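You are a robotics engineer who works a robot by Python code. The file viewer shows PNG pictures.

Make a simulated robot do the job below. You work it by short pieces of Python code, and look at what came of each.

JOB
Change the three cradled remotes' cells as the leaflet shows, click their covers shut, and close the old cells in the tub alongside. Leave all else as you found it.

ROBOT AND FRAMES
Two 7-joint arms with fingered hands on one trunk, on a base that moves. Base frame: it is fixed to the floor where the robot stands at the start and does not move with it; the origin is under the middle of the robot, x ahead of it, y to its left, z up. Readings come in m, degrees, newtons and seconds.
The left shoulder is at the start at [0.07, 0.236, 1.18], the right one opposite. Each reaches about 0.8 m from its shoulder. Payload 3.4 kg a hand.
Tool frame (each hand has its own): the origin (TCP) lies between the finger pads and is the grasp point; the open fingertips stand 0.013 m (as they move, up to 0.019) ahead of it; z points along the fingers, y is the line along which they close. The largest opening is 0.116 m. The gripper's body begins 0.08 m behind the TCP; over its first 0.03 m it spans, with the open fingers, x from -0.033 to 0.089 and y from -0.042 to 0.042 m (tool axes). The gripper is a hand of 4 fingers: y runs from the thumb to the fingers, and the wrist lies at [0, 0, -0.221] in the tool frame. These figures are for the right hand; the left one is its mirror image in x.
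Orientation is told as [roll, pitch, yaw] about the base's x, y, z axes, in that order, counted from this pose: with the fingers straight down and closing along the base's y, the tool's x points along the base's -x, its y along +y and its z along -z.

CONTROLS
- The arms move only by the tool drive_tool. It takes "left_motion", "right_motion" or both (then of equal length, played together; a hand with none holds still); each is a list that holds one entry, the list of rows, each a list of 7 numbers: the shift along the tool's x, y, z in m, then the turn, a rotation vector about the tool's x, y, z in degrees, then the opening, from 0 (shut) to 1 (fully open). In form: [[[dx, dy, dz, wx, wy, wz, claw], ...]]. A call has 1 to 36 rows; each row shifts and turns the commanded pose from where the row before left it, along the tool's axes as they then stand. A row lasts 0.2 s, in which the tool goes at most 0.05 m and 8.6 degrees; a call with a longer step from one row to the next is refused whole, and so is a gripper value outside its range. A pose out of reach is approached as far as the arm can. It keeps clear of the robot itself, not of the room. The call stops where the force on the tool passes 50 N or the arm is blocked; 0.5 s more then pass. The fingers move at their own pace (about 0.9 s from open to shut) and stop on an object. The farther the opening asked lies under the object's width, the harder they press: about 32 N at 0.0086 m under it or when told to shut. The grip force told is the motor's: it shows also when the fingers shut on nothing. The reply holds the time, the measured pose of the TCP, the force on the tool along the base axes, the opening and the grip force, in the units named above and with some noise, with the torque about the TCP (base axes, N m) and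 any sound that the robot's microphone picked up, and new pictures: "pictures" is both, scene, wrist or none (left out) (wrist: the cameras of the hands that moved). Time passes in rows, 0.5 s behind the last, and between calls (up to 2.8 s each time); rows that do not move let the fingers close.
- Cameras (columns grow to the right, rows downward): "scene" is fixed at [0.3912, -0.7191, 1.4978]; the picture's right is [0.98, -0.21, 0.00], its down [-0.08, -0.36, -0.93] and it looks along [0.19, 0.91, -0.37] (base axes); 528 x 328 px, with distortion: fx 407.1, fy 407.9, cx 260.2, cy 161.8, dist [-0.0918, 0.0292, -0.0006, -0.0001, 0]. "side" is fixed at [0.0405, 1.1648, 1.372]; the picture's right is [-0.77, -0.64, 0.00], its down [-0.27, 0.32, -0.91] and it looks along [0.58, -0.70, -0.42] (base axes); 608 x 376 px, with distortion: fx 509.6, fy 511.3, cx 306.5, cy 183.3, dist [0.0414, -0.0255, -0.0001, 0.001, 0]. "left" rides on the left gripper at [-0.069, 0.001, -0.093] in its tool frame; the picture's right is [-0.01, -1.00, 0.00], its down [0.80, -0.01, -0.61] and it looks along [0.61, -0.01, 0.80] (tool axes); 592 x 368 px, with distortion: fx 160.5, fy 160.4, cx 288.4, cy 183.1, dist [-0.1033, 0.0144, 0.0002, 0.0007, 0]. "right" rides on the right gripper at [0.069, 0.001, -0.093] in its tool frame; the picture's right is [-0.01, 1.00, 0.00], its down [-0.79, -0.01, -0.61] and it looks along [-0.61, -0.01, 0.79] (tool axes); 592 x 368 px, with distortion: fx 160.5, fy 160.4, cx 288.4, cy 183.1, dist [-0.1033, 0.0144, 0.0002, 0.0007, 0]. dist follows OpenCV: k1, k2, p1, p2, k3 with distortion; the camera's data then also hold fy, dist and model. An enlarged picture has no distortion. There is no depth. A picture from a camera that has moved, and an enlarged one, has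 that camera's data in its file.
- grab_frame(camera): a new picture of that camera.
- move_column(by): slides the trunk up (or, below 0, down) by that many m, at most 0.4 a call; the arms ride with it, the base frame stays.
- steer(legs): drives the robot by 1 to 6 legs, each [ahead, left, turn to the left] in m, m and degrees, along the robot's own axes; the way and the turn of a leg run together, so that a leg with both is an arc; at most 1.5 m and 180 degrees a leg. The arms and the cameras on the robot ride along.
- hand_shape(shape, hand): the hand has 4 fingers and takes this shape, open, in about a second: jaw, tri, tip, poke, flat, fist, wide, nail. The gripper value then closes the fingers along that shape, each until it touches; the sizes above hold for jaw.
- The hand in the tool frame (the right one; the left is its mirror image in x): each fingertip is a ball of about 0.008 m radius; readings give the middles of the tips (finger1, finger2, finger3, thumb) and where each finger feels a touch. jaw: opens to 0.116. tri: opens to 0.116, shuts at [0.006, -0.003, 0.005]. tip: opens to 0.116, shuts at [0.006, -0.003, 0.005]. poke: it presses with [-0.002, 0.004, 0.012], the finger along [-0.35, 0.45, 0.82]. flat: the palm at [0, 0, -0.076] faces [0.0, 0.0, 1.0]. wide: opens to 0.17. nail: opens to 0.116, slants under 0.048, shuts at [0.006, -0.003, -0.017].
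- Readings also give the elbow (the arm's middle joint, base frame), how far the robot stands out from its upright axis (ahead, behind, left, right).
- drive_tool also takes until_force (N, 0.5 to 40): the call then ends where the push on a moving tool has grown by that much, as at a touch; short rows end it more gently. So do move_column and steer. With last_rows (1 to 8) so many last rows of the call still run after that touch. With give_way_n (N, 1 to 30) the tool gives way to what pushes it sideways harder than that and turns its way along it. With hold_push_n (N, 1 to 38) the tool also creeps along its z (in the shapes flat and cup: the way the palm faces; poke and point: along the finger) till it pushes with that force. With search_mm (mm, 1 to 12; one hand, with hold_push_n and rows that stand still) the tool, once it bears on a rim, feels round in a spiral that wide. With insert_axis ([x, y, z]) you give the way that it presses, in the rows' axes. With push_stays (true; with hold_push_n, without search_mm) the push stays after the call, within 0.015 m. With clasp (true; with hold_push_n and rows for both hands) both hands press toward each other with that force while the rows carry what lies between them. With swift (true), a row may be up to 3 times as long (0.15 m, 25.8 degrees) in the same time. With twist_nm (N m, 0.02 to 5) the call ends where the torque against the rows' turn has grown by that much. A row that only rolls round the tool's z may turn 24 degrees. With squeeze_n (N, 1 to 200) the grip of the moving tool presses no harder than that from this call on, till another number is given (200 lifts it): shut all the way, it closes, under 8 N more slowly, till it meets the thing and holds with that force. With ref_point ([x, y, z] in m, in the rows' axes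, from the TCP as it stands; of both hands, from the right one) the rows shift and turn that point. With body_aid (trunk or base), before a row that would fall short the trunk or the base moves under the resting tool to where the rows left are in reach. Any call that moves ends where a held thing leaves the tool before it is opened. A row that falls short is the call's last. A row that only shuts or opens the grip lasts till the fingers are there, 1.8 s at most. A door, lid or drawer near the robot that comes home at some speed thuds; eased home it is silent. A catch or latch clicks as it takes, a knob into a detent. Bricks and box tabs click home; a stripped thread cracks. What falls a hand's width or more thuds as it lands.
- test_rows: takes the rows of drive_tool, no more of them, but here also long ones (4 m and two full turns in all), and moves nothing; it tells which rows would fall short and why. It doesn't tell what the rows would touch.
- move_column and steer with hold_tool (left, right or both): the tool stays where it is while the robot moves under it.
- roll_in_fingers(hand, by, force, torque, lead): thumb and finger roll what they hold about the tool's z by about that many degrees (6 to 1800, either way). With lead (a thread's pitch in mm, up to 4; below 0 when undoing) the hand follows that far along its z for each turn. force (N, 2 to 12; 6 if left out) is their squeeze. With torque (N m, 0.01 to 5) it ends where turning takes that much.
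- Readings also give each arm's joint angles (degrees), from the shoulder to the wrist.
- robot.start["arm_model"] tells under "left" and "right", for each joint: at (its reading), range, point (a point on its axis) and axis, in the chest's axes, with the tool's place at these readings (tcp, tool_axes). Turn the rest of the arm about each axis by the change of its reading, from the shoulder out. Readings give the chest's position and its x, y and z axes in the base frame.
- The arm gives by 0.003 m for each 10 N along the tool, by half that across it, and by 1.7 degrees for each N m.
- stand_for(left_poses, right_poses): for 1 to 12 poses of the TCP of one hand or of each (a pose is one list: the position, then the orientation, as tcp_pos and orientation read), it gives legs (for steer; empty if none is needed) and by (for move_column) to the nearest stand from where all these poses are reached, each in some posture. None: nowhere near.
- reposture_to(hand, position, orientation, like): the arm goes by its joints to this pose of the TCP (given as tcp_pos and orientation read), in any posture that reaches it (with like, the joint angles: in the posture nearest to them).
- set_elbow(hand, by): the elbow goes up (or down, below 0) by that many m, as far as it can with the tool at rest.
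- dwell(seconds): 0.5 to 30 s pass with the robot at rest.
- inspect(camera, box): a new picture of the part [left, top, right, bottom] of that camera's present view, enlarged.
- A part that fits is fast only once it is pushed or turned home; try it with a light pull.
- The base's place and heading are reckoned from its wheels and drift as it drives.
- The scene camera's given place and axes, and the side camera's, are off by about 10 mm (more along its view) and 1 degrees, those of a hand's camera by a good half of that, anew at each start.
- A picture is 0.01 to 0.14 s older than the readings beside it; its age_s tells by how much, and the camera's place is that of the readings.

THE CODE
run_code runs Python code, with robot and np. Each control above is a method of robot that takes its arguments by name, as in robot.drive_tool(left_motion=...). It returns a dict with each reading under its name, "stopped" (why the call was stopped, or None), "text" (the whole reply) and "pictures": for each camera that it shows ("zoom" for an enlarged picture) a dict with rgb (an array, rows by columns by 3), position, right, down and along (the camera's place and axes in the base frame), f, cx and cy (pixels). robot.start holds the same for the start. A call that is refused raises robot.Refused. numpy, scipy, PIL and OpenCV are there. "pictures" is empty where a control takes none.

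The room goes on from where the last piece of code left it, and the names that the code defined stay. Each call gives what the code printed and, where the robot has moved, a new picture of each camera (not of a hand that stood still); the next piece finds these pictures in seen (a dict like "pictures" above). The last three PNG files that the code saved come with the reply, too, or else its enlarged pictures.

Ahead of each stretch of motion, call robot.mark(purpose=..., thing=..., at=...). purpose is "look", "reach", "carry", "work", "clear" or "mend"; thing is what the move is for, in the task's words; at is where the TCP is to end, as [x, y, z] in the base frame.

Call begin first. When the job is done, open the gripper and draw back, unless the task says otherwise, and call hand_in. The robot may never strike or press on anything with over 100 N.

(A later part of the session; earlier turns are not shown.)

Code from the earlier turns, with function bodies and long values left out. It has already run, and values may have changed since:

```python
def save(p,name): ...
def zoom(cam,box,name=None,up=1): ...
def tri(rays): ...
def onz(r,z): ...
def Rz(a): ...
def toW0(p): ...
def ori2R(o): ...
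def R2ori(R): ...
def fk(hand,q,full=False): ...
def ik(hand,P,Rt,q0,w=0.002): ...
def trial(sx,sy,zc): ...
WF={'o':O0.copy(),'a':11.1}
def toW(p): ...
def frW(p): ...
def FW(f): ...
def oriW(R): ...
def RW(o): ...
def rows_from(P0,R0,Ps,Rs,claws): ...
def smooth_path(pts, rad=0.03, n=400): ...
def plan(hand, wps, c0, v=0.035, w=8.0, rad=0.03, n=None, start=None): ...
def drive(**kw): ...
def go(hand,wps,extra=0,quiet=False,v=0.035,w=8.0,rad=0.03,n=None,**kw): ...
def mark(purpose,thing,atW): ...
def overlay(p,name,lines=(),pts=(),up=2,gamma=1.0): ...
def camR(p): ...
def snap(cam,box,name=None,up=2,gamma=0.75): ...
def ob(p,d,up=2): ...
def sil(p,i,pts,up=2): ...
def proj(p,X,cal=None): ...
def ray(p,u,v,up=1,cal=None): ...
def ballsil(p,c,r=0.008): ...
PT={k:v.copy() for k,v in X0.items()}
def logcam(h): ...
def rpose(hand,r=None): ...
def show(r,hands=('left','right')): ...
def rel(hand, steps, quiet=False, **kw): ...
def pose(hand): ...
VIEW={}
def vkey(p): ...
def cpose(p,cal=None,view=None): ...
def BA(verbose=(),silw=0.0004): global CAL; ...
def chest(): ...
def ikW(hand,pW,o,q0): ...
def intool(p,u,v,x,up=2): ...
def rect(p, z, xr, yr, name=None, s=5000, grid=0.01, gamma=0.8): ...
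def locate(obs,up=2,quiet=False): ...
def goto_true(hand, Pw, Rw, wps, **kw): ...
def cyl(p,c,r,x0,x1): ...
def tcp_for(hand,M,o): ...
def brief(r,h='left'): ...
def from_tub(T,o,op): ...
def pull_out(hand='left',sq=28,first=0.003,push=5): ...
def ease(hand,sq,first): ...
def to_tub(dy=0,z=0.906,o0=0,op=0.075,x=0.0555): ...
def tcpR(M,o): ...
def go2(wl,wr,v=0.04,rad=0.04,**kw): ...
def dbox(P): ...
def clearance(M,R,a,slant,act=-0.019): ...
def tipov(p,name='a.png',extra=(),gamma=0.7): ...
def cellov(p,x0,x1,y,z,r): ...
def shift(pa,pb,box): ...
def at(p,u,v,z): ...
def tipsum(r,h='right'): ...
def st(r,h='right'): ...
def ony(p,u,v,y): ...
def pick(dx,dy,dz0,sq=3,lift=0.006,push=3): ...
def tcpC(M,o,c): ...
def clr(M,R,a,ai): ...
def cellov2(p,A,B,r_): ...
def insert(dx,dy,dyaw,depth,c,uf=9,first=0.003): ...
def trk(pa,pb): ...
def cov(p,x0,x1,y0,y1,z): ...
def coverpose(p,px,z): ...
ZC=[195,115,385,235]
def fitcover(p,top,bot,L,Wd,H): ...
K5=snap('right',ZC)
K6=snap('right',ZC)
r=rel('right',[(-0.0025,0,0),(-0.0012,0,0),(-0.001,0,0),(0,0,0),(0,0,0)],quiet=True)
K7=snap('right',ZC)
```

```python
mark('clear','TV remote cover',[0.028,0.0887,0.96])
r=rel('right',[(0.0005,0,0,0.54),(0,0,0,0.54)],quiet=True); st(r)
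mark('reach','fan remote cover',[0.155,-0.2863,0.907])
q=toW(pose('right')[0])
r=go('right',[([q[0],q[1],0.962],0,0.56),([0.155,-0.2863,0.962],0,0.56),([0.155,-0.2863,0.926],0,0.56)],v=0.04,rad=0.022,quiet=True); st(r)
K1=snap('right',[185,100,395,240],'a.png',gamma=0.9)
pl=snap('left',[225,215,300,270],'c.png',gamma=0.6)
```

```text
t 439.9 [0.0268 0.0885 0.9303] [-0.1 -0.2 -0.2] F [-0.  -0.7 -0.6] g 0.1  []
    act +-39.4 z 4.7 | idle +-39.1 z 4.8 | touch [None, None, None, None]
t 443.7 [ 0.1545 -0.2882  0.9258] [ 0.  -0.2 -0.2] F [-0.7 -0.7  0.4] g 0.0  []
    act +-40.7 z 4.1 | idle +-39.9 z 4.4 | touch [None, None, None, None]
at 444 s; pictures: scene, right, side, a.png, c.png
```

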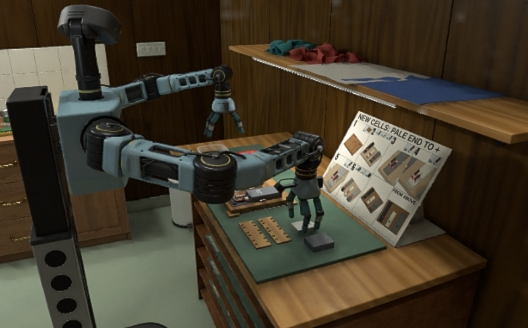

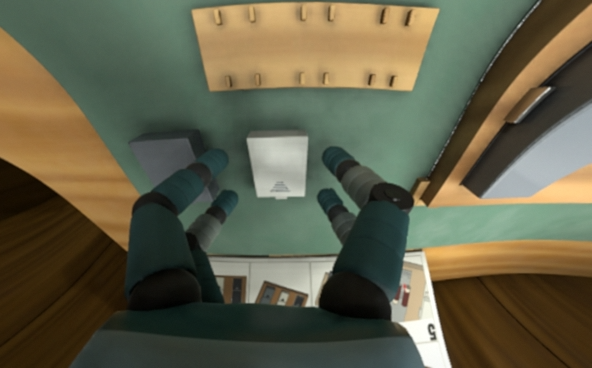

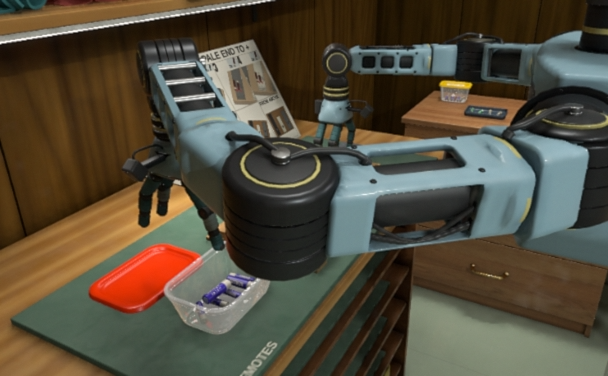

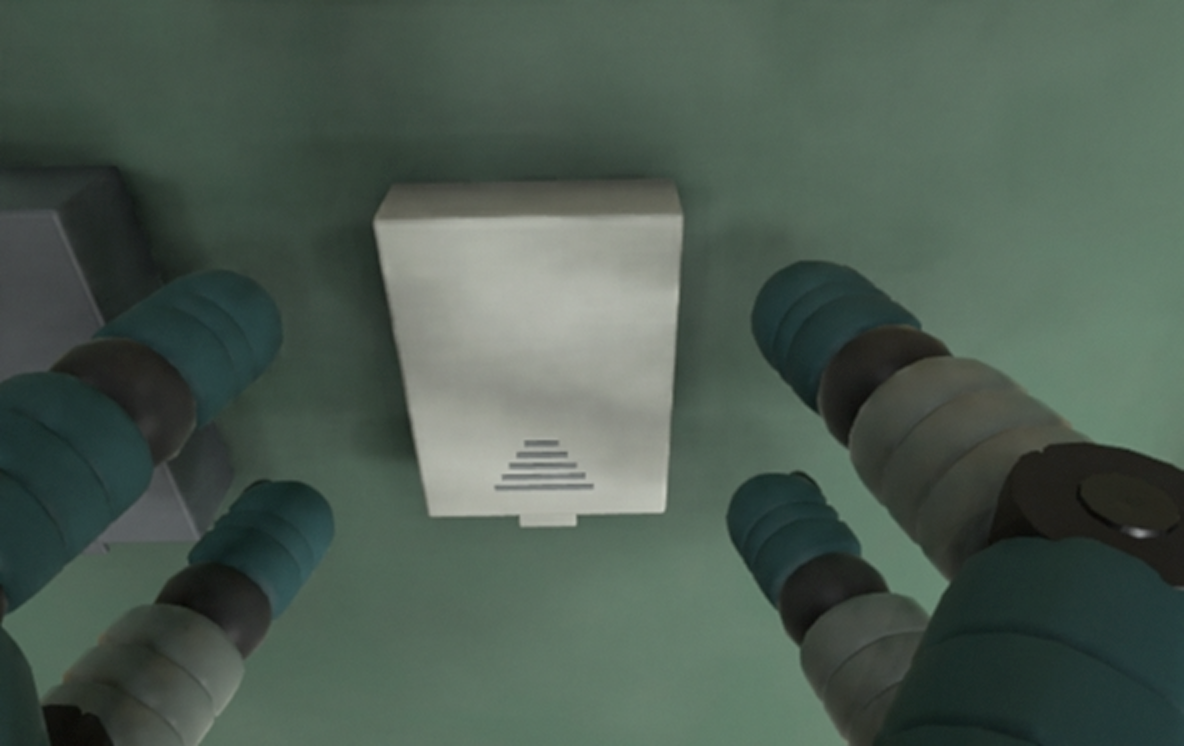

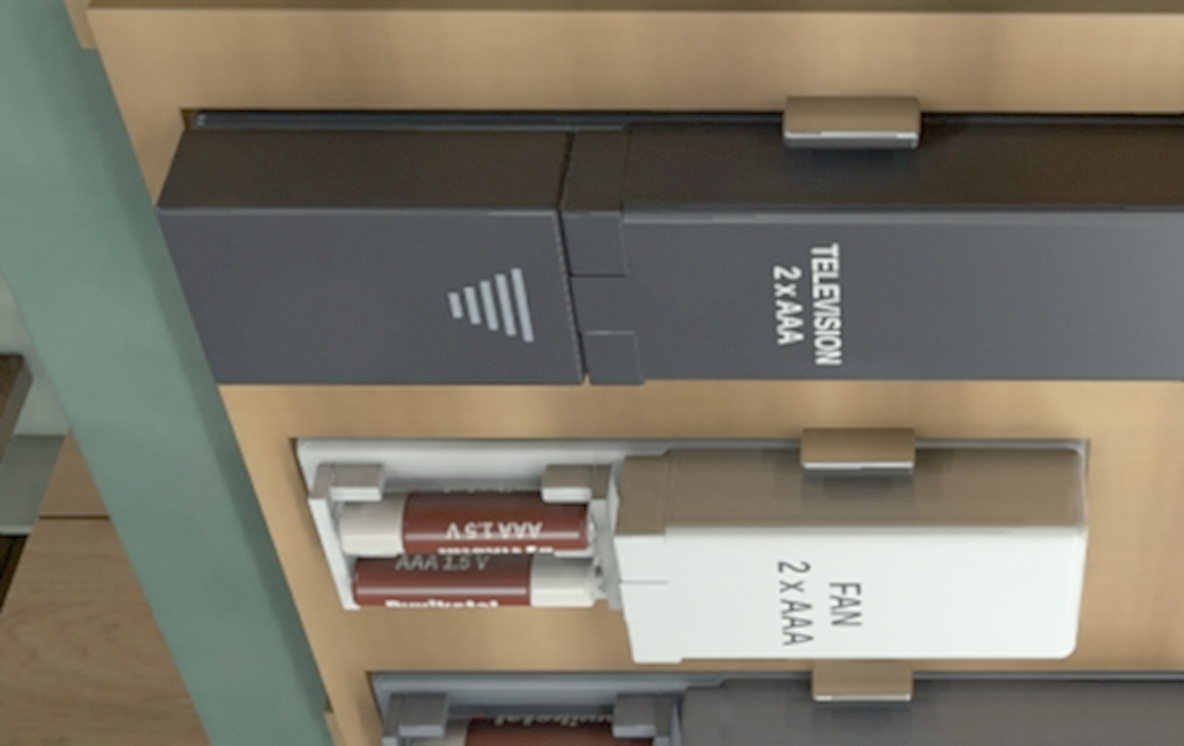

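```python
cv=fitcover(K1,[(373,220),(684,212),(428,517),(667,513)],[(391,184),(674,178)],0.0575,0.044,0.0142)
T=toW(K1['P']); Tg=np.array([cv[0]-0.0005,cv[1],cv[2]-0.0012]); print(T,Tg)
r=goto_true('right',T,Rz(WF['a']).T@K1['R'],[(Tg+[0,0,0.009],cv[3],0.55),(Tg,cv[3],0.54)],v=0.008,rad=0.003,quiet=True,until_force=5); st(r)
r=rel('right',[(0,0,0,0.42),(0,0,0,0.3),(0,0,0,0.0)],quiet=True,squeeze_n=20); st(r)
assert all(r['right_touch'])
mark('carry','fan remote cover',[0.0195,-0.0006,0.931])
q=toW(pose('right')[0])
r=go('right',[([q[0]-0.002,q[1]+0.002,0.958],0,0),([0.019,-0.01,0.958],0,0),([0.019,-0.0006,0.946],0,0)],v=0.035,rad=0.02,quiet=True); st(r)
K3=snap('right',ZC,'b.png',gamma=0.9); K4=snap('right',[190,120,380,280])
nm=['fan_fl','fan_fr','tv_pr','sp_pl','tv_fr','sp_fl']
overlay(K4,'a.png',pts=[proj(K4,PT[k])[0] for k in nm],gamma=0.8)
print({k:((proj(K4,PT[k])[0]+0.5)*2-0.5).round(0) for k in nm})
pl=snap('left',[240,240,290,275],'c.png',gamma=0.8)
```

```text
centre [ 0.1545 -0.2864  0.9089] yaw,roll,pitch [ 0.17 -0.2  -0.03] res [-0.4 -0.6 -0.1  0.6  1.2  0.6 -0.9  0.   0.1 -0.2  0.2 -0.4]
[ 0.1548 -0.2881  0.9255] [ 0.154  -0.2864  0.9077]
t 445.0 [ 0.155  -0.2847  0.9077] [ 0.1 -0.1  0.3] F [-0.1 -0.1 -0.8] g 0.0  []
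    act +-39.6 z 4.1 | idle +-39.2 z 4.8 | touch [None, None, None, None]
t 446.4 [ 0.155  -0.2847  0.9076] [ 0.1 -0.1  0.3] F [ 1.1 -0.4 -0.6] g 20.3  []
    act +-26.9 z 4.0 | idle +-27.5 z 4.1 | touch [[22.6, 3.6], [21.6, 4.4], [-23.4, 4.1], [-23.4, 3.2]]
t 450.0 [ 0.0185 -0.0004  0.9477] [0.2 0.4 0.4] F [ 0.1 -0.2 -0.8] g 20.2  []
    act +-26.9 z 4.0 | idle +-27.5 z 4.1 | touch [[22.1, 4.6], [22.6, 3.7], [-22.2, 4.0], [-22.8, 4.0]]
{'fan_fl': array([659., 579.]), 'fan_fr': array([508., 580.]), 'tv_pr': array([916.,  94.]), 'sp_pl': array([229., 100.]), 'tv_fr': array([793., 658.]), 'sp_fl': array([379., 645.])}
at 450 s; pictures: scene, right, side, b.png, a.png, c.png
```

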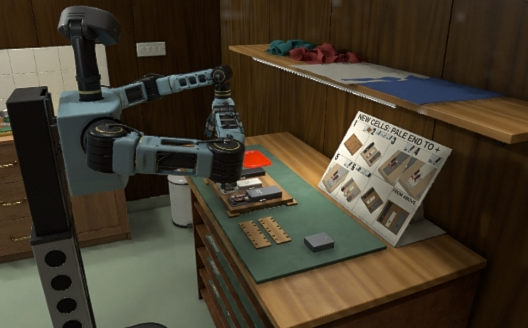

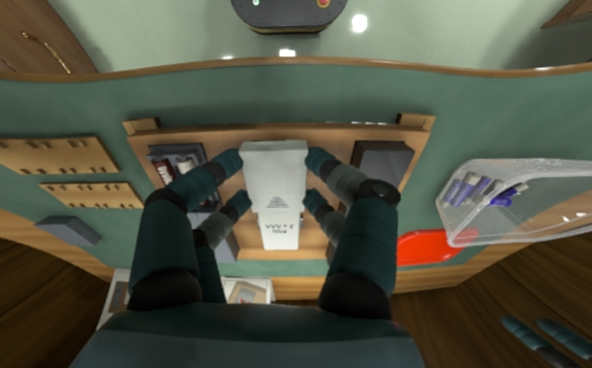

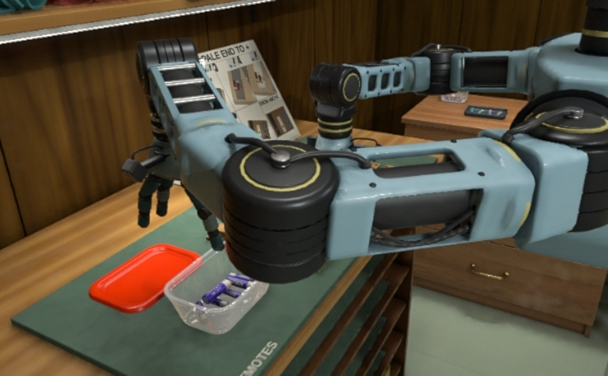

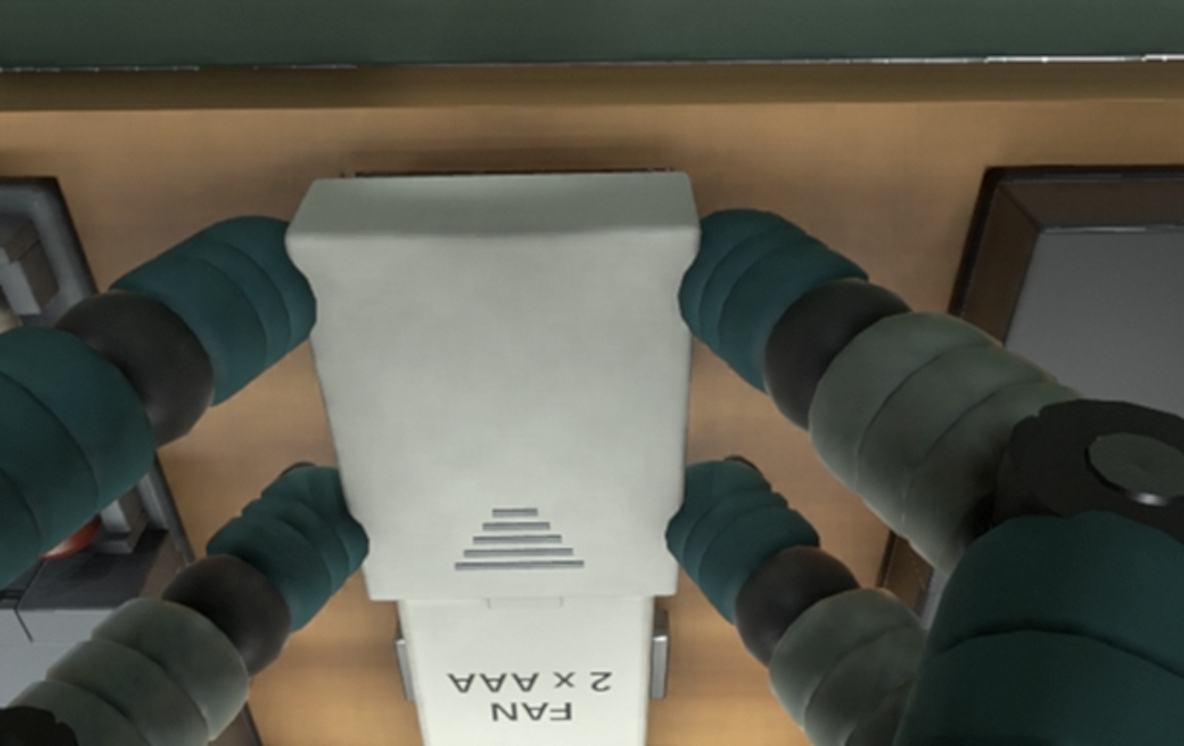

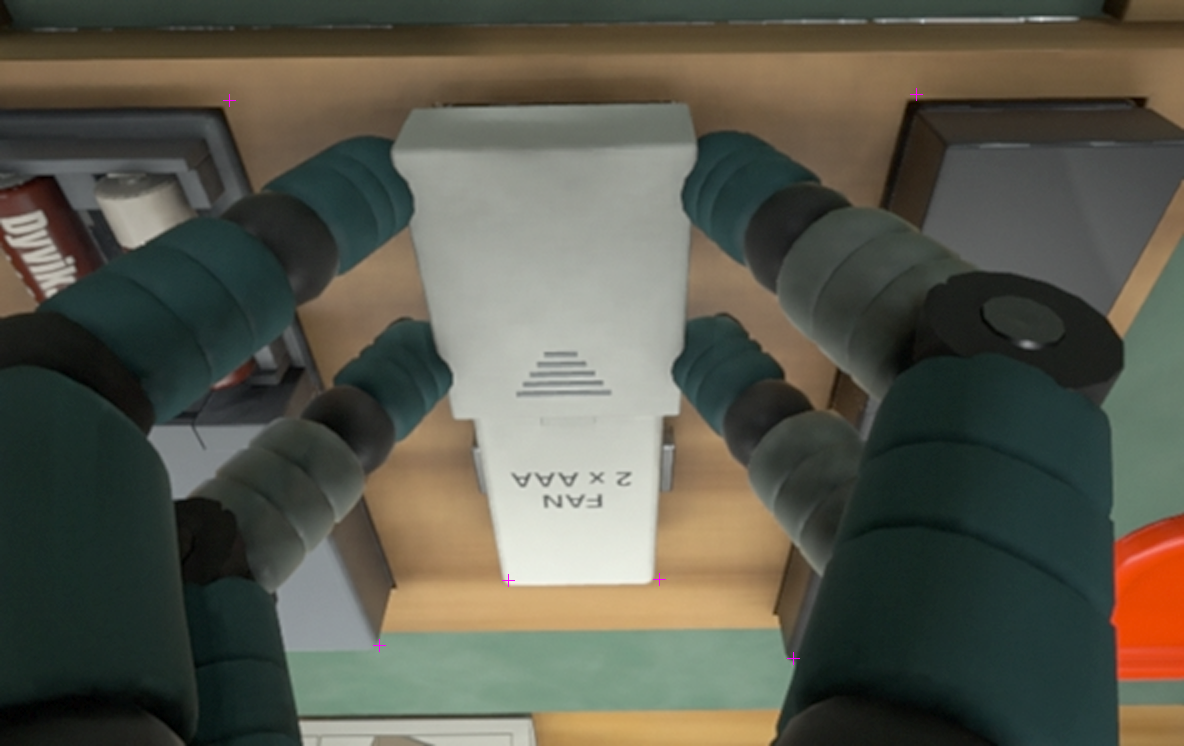

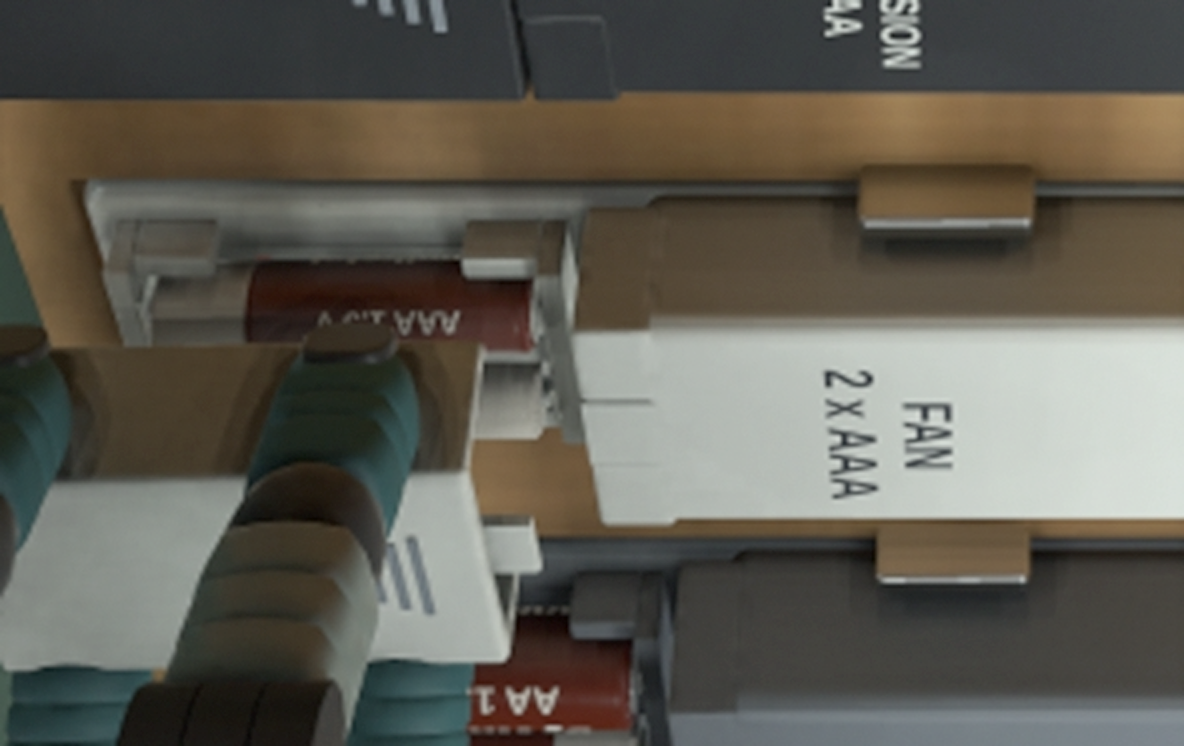

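```python
import inspect as _i
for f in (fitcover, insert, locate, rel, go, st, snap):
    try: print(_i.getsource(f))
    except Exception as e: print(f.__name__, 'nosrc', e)
Pw,Rw=locate([(K4,{'fan_fl':(654,583),'fan_fr':(503,585),'tv_pr':(911,100),'sp_pl':(223,107),'sp_fl':(375,650),'tv_fr':(789,662)})])
print(Pw,Rw)
VIEW[K3['vk']]=VIEW[K4['vk']]
fc=fitcover(K3,[(700,228),(285,238),(677,594),(369,601)],[(688,171),(314,180)],0.0575,0.044,0.0142)
print(fc)
```

```text
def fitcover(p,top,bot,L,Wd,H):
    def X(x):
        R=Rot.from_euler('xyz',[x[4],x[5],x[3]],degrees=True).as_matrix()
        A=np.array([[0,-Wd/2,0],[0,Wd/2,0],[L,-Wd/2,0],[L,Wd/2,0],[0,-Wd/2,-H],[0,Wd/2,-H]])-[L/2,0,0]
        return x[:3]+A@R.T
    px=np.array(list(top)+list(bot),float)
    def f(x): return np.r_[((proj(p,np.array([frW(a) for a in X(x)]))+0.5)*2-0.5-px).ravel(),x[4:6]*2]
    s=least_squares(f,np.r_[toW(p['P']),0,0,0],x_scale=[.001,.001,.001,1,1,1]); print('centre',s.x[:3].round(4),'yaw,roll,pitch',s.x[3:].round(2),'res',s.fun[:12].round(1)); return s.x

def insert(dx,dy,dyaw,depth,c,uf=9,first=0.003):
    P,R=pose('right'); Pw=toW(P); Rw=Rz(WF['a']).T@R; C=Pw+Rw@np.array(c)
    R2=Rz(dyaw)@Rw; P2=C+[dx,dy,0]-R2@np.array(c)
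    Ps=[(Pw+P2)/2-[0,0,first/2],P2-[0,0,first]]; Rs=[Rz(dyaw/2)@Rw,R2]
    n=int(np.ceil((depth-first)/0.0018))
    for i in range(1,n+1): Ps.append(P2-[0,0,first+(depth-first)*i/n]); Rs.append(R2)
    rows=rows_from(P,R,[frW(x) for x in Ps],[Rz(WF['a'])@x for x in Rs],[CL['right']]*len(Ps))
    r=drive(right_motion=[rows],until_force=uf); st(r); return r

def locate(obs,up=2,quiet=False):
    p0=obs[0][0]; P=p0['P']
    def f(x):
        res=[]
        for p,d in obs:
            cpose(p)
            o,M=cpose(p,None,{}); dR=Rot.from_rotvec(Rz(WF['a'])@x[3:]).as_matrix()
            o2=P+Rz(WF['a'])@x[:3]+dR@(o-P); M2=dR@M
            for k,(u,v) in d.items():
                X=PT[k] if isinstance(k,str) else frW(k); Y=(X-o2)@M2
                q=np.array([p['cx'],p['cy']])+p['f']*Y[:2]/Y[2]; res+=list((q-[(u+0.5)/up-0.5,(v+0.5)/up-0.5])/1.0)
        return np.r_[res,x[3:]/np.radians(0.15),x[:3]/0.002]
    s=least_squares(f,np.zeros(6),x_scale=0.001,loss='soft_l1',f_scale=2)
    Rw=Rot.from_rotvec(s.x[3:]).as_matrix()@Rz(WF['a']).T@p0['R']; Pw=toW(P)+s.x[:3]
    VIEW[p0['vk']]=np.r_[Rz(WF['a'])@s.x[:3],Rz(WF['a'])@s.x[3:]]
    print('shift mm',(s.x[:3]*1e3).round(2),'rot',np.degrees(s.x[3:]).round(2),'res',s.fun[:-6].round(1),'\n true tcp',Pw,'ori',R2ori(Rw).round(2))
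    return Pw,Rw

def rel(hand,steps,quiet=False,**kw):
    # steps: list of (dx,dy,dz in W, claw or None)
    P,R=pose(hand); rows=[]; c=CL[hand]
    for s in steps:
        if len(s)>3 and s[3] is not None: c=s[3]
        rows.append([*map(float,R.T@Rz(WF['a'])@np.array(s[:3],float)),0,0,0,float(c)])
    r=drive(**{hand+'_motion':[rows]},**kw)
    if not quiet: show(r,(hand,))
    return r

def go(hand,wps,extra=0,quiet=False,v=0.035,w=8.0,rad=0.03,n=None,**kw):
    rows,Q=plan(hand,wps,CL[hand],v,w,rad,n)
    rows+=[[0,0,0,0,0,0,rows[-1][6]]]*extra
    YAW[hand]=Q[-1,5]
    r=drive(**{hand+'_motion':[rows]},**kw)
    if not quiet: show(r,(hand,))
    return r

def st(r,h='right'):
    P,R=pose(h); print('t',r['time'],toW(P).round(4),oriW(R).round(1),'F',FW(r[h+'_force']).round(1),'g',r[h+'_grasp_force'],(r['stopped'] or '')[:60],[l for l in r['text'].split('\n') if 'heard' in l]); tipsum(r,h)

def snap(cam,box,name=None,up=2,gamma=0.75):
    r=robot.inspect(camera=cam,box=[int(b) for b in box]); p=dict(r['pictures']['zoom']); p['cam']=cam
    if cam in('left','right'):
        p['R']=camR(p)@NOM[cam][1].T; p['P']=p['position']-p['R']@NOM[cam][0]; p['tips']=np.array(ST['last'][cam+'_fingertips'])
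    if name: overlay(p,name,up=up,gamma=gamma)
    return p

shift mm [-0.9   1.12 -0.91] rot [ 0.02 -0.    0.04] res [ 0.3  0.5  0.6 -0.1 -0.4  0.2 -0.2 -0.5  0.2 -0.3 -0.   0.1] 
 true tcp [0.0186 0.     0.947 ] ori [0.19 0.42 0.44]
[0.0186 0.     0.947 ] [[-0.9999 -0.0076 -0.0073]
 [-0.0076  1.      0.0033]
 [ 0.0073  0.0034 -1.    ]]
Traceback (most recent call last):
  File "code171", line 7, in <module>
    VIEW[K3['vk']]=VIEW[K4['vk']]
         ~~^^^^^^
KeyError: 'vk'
at 450 s; pictures: none, as the robot has not moved
```

```python
cpose(K3); print(K3.get('vk'),K4['vk'])
VIEW[K3['vk']]=VIEW[K4['vk']]
fc=fitcover(K3,[(700,228),(285,238),(677,594),(369,601)],[(688,171),(314,180)],0.0575,0.044,0.0142)
overlay(K3,'a.png',up=2,gamma=0.75)
overlay(K4,'b.png',up=2,gamma=0.75)
```

```text
('right', (np.float64(0.469), np.float64(0.46), np.float64(1.042))) ('right', (np.float64(0.469), np.float64(0.46), np.float64(1.042)))
centre [0.0153 0.0001 0.9438] yaw,roll,pitch [190.04  -8.34 -98.95] res [-35.9  20.4  77.9  24.8  40.1 -18.1 -75.5  -4.6 -20.7  -9.5  27.9  -3. ]
at 450 s; pictures: a.png, b.png
```

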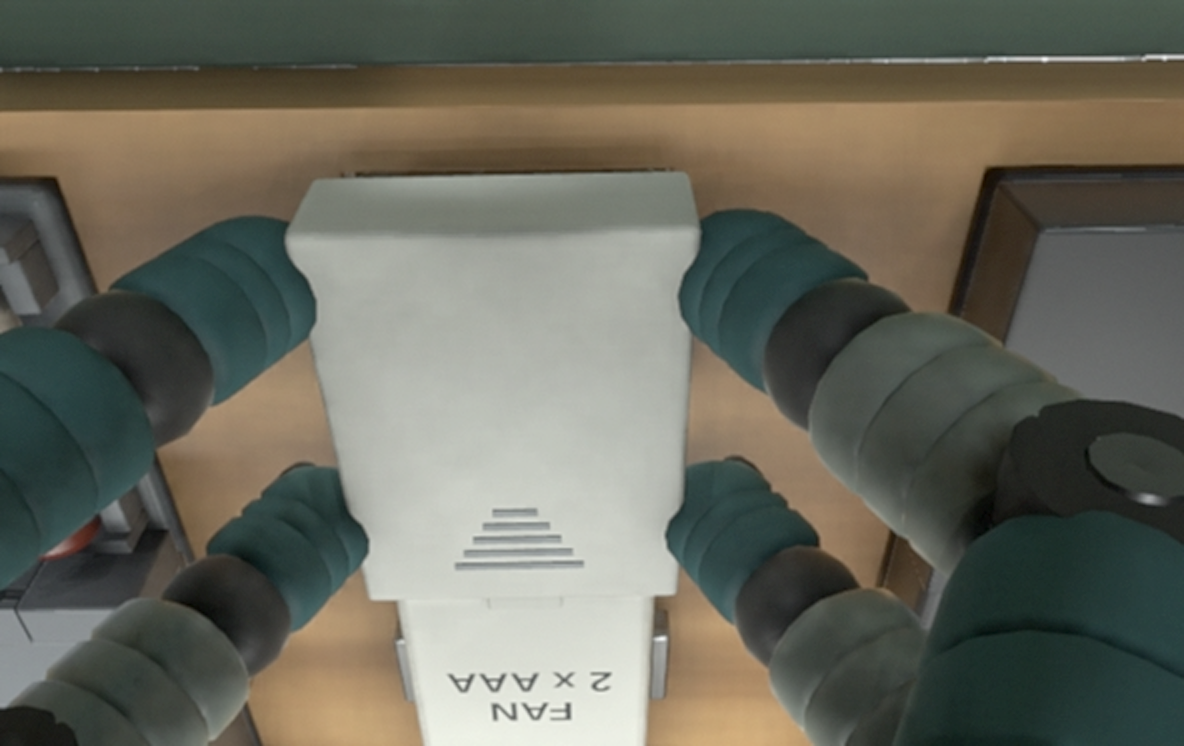

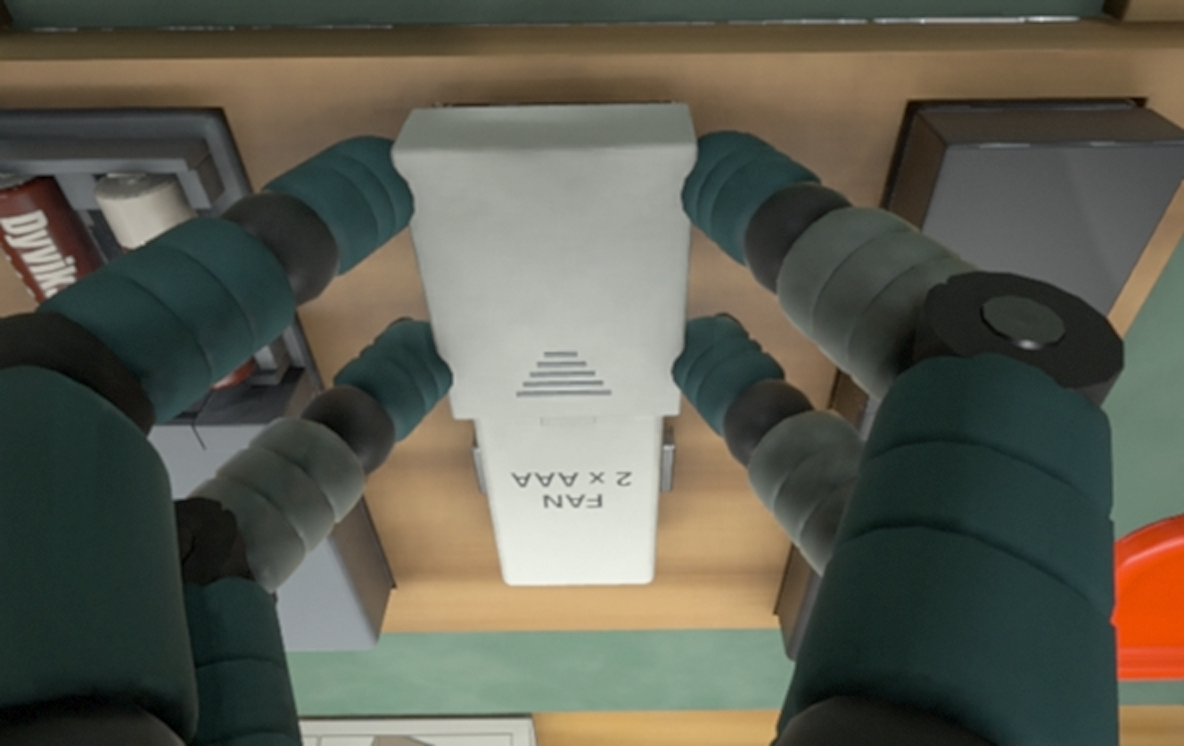

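```python
fc=fitcover(K3,[(285,238),(700,228),(369,601),(677,594)],[(314,180),(688,171)],0.0575,0.044,0.0142)
print(ony(K3,399,603,0) if False else '', at(K3,399,603,0.9316), at(K3,654,598,0.9316))
print({k:toW(v).round(4) for k,v in PT.items() if k.startswith('fan')})
```

```text
centre [0.02   0.0001 0.9477] yaw,roll,pitch [ 0.7  -0.21  0.87] res [-0.3 -1.6  0.7 -0.6  1.2 -0.2 -0.2  0.3 -0.7  0.7 -0.6  1.6]
 [ 0.067  -0.022   0.9316] [0.0664 0.0209 0.9316]
{'fan_nl': array([-0.0003,  0.0214,  0.9316]), 'fan_nr': array([-0.0002, -0.0228,  0.9316]), 'fan_fl': array([0.1373, 0.0213, 0.9314]), 'fan_fr': array([ 0.1371, -0.0224,  0.9313]), 'fan_sl': array([0.057 , 0.0214, 0.9317]), 'fan_sr': array([ 0.0574, -0.0228,  0.9315]), 'fan_Lp': array([0.0078, 0.0088, 0.9228]), 'fan_Rm': array([ 0.0073, -0.0109,  0.9229]), 'fan_pl': array([-0.0015,  0.0222,  0.914 ]), 'fan_pr': array([-0.0013, -0.0238,  0.9139]), 'fan_wil': array([0.0062, 0.0185, 0.9233]), 'fan_wir': array([ 0.0062, -0.02  ,  0.9233]), 'fan_wnl': array([0.0037, 0.0184, 0.9232]), 'fan_wnr': array([ 0.0037, -0.0201,  0.9233]), 'fan_Lm': array([0.0519, 0.0094, 0.9228]), 'fan_Rp': array([ 0.0511, -0.0097,  0.9228]), 'fan_bl': array([0.058 , 0.0214, 0.9316]), 'fan_br': array([ 0.058 , -0.0227,  0.9316])}
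at 450 s; pictures: none, as the robot has not moved
```

```python
mark('carry','fan remote cover',(0.0185,-0.001,0.930))
r=insert(0.0,-0.0007,-0.65,0.0178,[0,0,0],uf=4)
K5=snap('right',ZC,'a.png')
pl=snap('left',[130,40,470,330],'b.png')
```

```text
t 452.7 [ 0.0179 -0.0022  0.9363] [ 0.2  0.2 -0.7] F [-0.5  0.1  0.9] g 20.0 stopped in row 11 (right hand): the force on the tool change []
    act +-26.9 z 4.0 | idle +-27.5 z 4.1 | touch [[21.0, 3.5], [22.5, 4.2], [-22.6, 4.3], [-22.8, 4.6]]
at 453 s; pictures: scene, right, side, a.png, b.png
```

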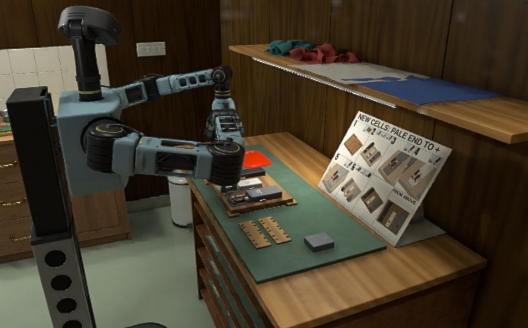

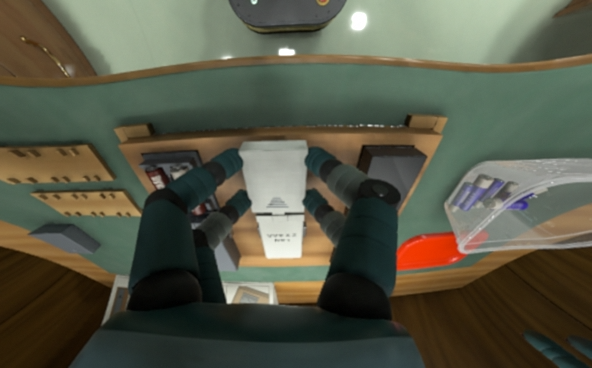

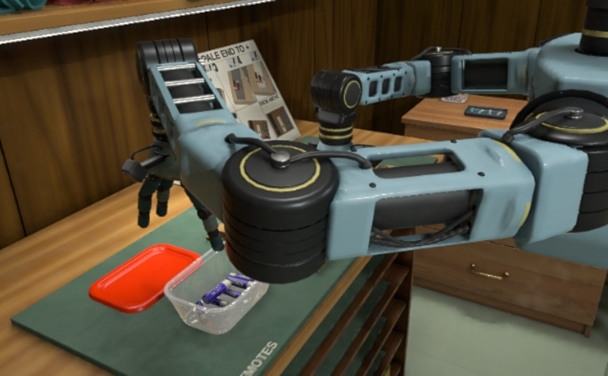

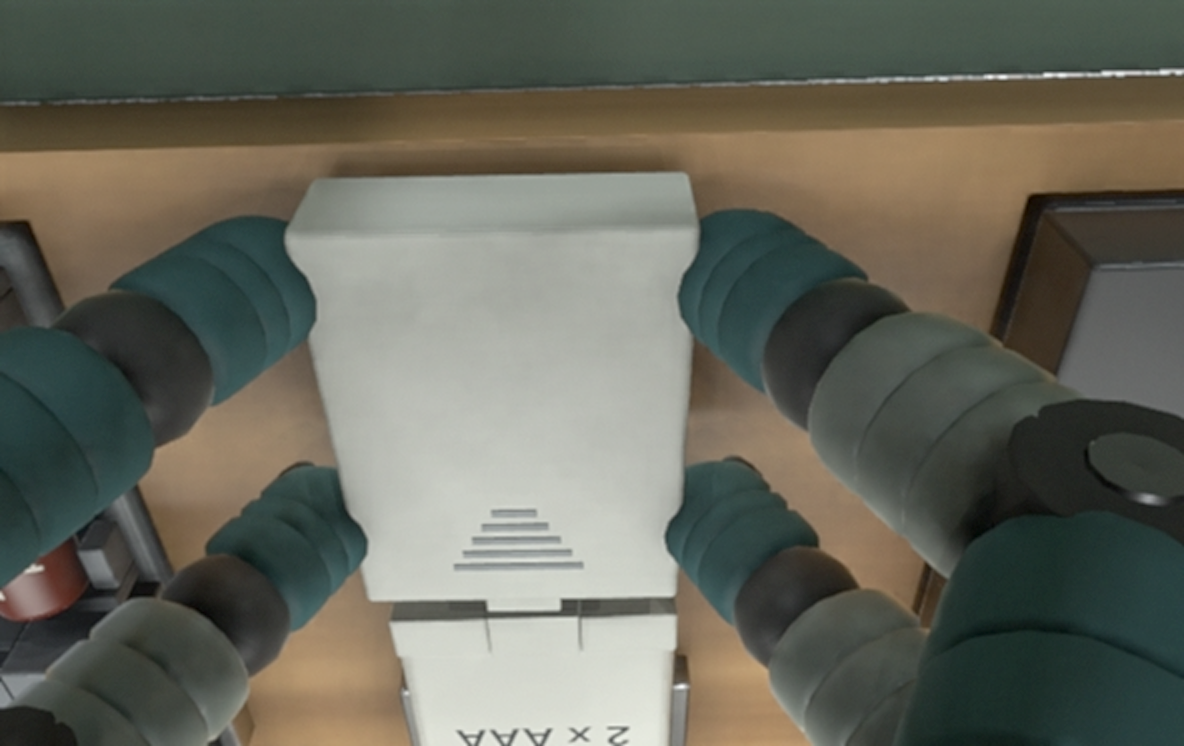

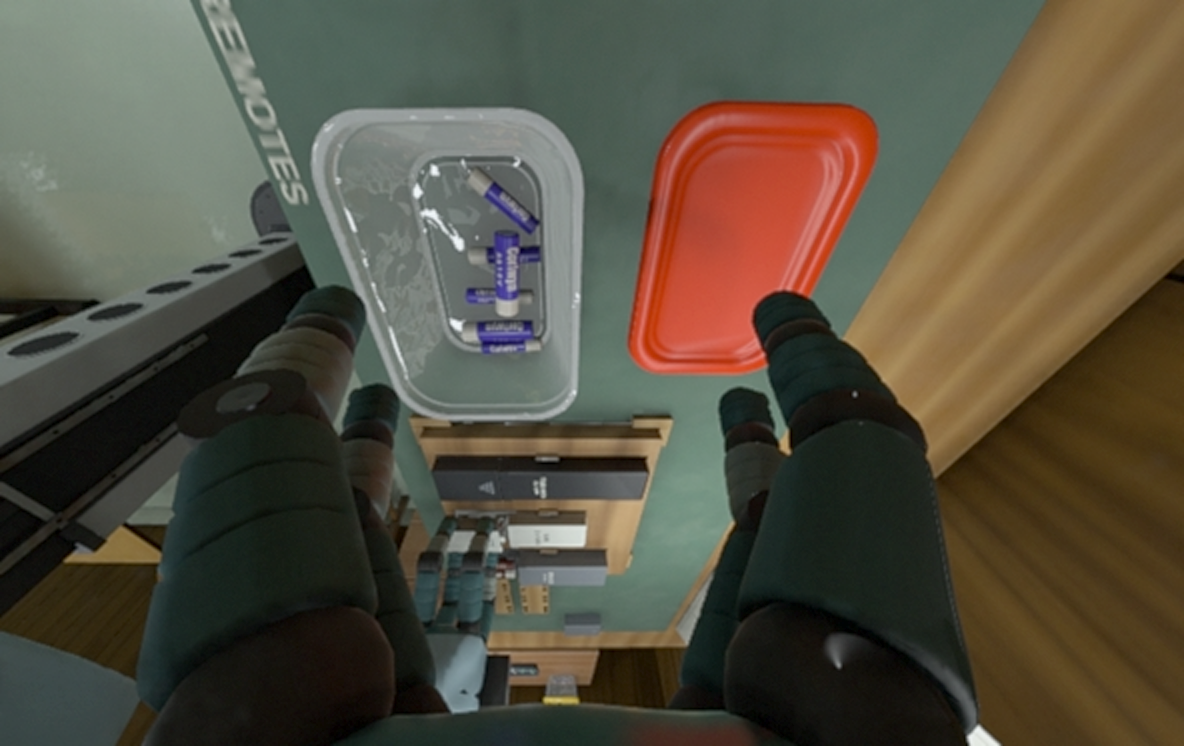

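```python
K6=snap('right',[160,105,420,269],'a.png')
K7=snap('right',[240,190,320,240],'b.png')
```

```text
at 453 s; pictures: a.png, b.png
```

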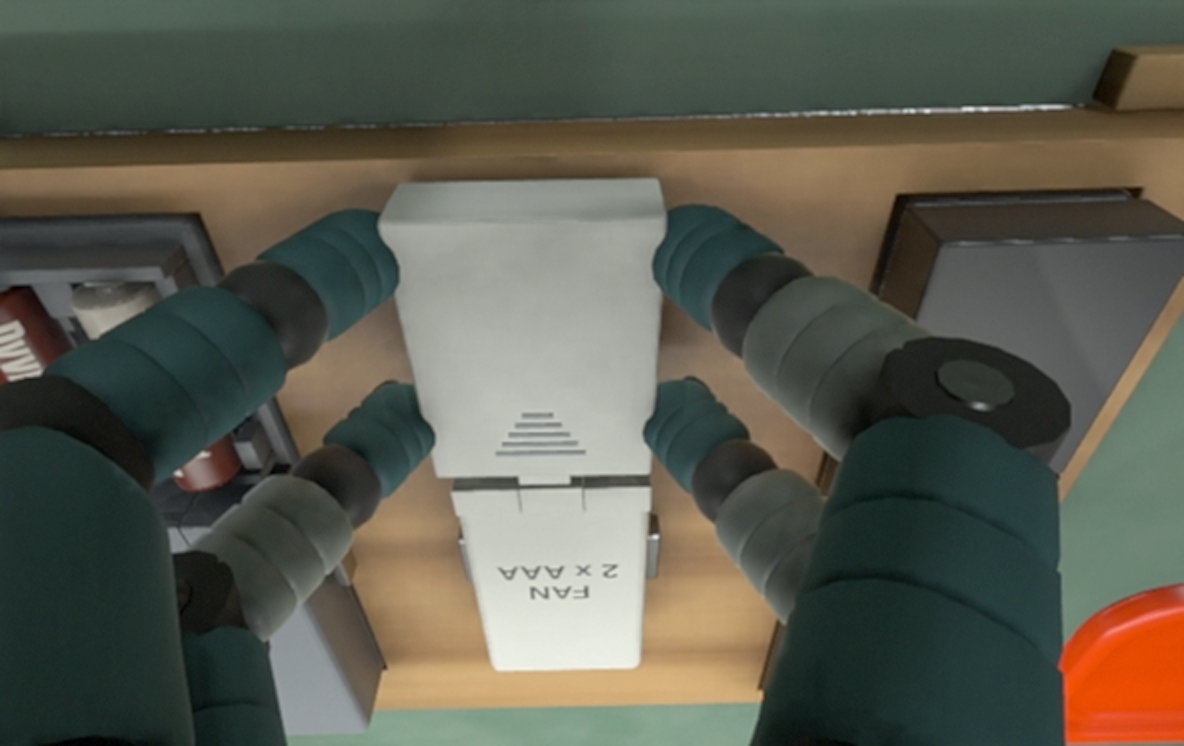

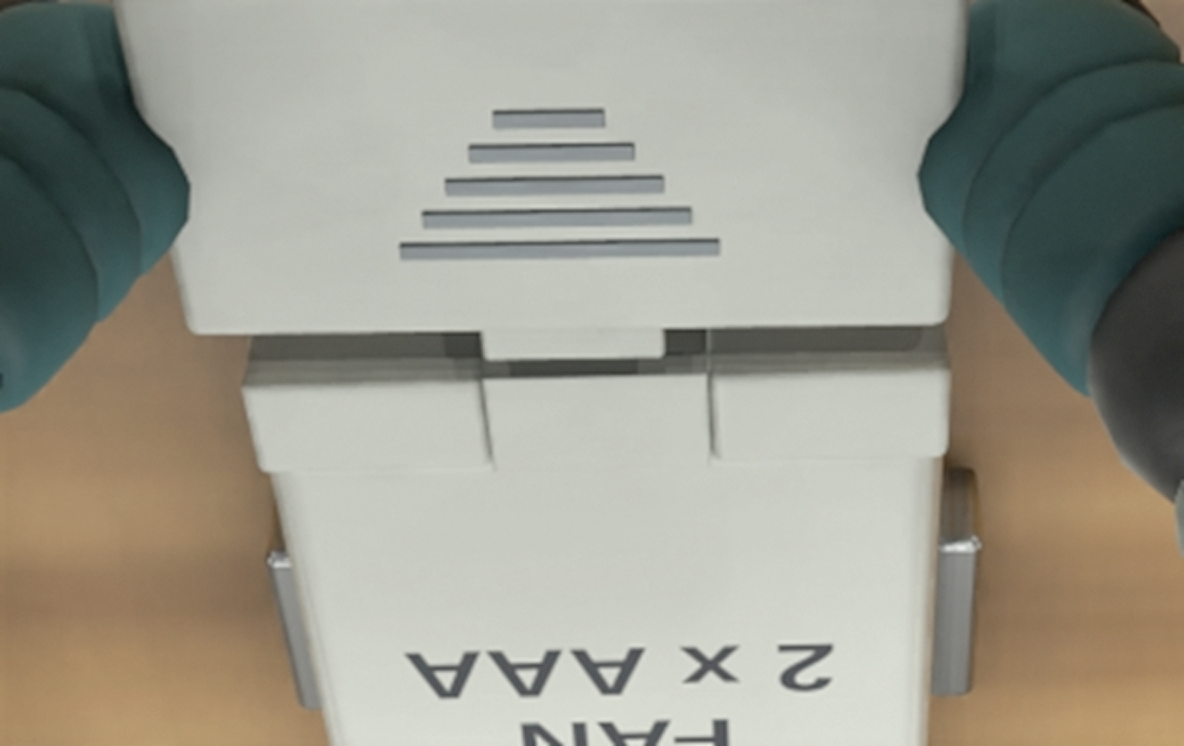

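```python
Pw,Rw=locate([(K6,{'fan_fl':(641,667),'fan_fr':(492,670),'tv_pr':(897,195),'sp_pl':(200,213),'sp_fl':(368,733)}),(K7,{'fan_bl':(949,368),'fan_br':(243,383)})])
cpose(K5)
fc=fitcover(K5,[(285,238),(700,228),(369,601),(677,594)],[(314,180),(688,171)],0.0575,0.044,0.0142)
print(at(K7,190,333,fc[2]),at(K7,945,322,fc[2]),at(K7,243,383,0.9316),at(K7,949,368,0.9316))
```

```text
shift mm [-0.04  0.81 -0.85] rot [-0.01  0.02  0.04] res [-0.   0.4  0.3 -0.  -0.7 -0.1 -0.1 -0.1 -0.1 -0.7  0.4 -0.1 -0.2  0.2] 
 true tcp [ 0.0182 -0.0011  0.9358] ori [ 0.14  0.26 -0.66]
centre [ 0.0195 -0.0011  0.9365] yaw,roll,pitch [-0.4  -0.25  0.73] res [-0.3 -1.5  0.7 -0.5  1.2 -0.3 -0.2  0.3 -0.8  0.7 -0.6  1.6]
[ 0.0479 -0.0235  0.9365] [0.0483 0.0203 0.9365] [ 0.0579 -0.0226  0.9316] [0.058  0.0213 0.9316]
at 453 s; pictures: none, as the robot has not moved
```

```python
r=insert(0.0,0.0008,0.4,0.0068,[0,0,0],uf=4,first=0.0002)
K7=snap('right',[240,190,320,240],'b.png')
K5=snap('right',ZC,'a.png')
```

```text
t 454.2 [ 0.0174 -0.0015  0.9302] [ 0.1  0.3 -0.1] F [-0.2 -0.8  3.1] g 19.8  []
    act +-27.3 z 4.1 | idle +-27.5 z 4.1 | touch [[21.9, 4.4], [22.3, 4.1], [-22.6, 3.5], [-23.0, 3.8]]
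at 454 s; pictures: scene, right, side, b.png, a.png
```

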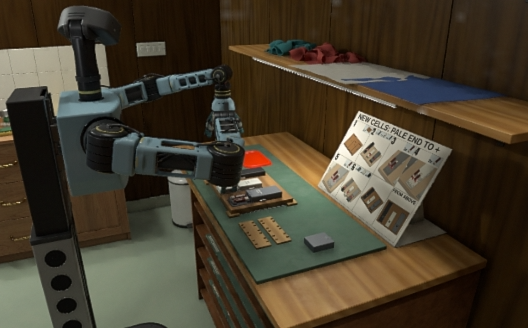

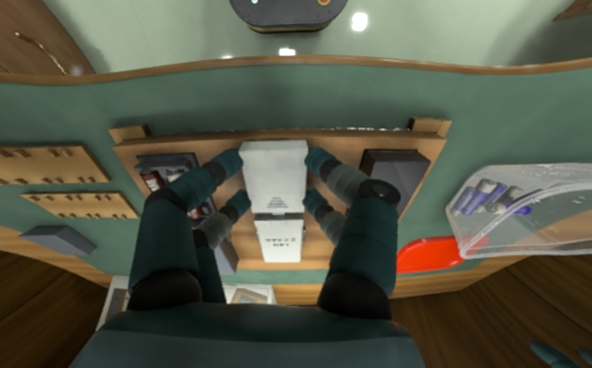

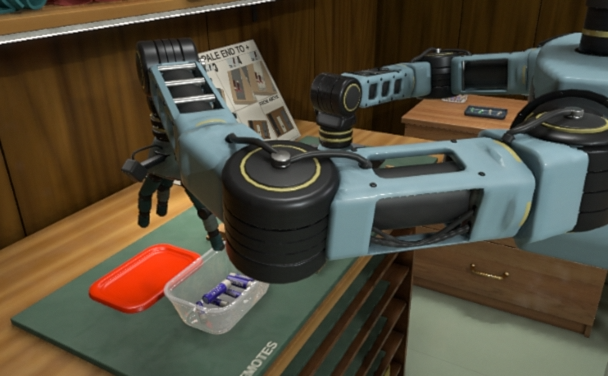

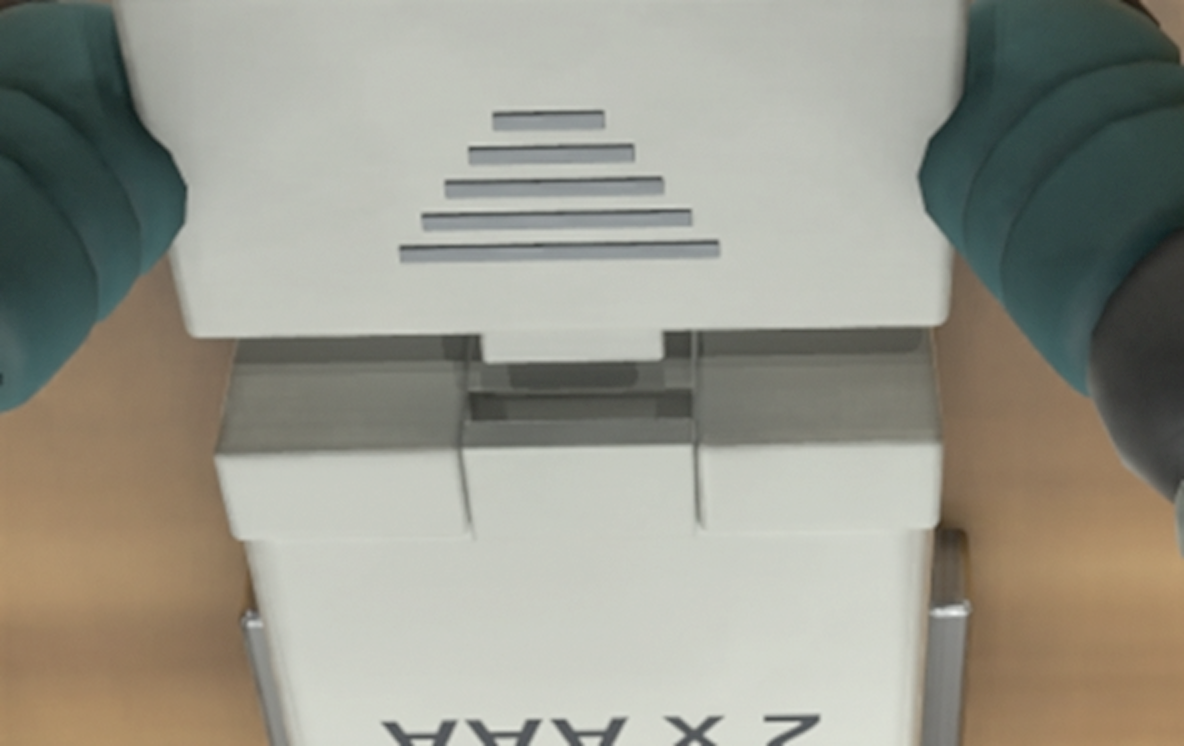

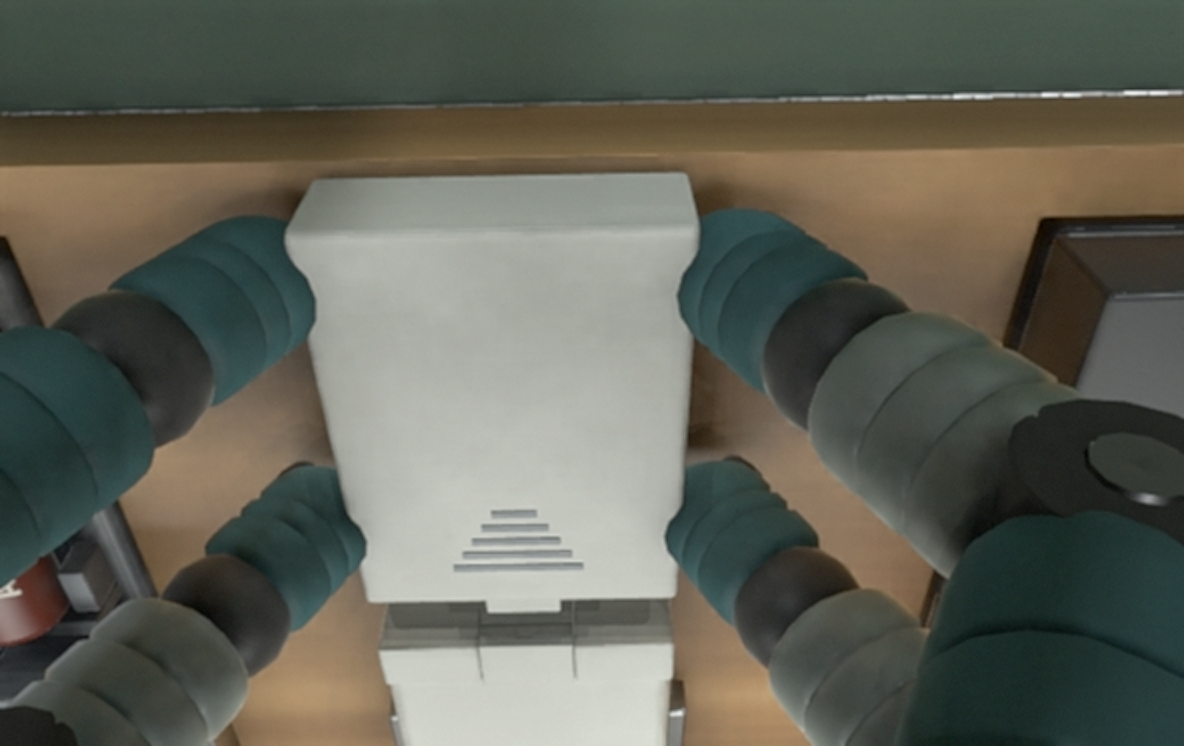

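```python
Pw,Rw=locate([(K7,{'fan_bl':(941,439),'fan_br':(216,455)}),(K5,{'tv_pr':(1040,219)})])
fc=fitcover(K5,[(285,238),(700,228),(368,602),(677,595)],[(314,180),(688,171)],0.0575,0.044,0.0142)
print(at(K7,189,337,fc[2]),at(K7,945,324,fc[2]),at(K7,216,455,0.9316),at(K7,941,439,0.9316))
```

```text
shift mm [0.53 1.72 0.02] rot [ 0.08 -0.02 -0.07] res [ 0.9  0.9 -0.5 -1.1 -0.6  0.3] 
 true tcp [ 0.0178 -0.0006  0.9305] ori [ 0.15  0.27 -0.18]
centre [ 0.0192 -0.0006  0.9313] yaw,roll,pitch [ 0.02 -0.28  0.59] res [-0.5 -1.7  0.9 -0.5  1.6 -0.3 -0.3  0.2 -0.9  0.8 -0.5  1.8]
[ 0.0479 -0.0227  0.9313] [0.0479 0.0211 0.9313] [ 0.0581 -0.0226  0.9316] [0.0578 0.0213 0.9316]
at 454 s; pictures: none, as the robot has not moved
```

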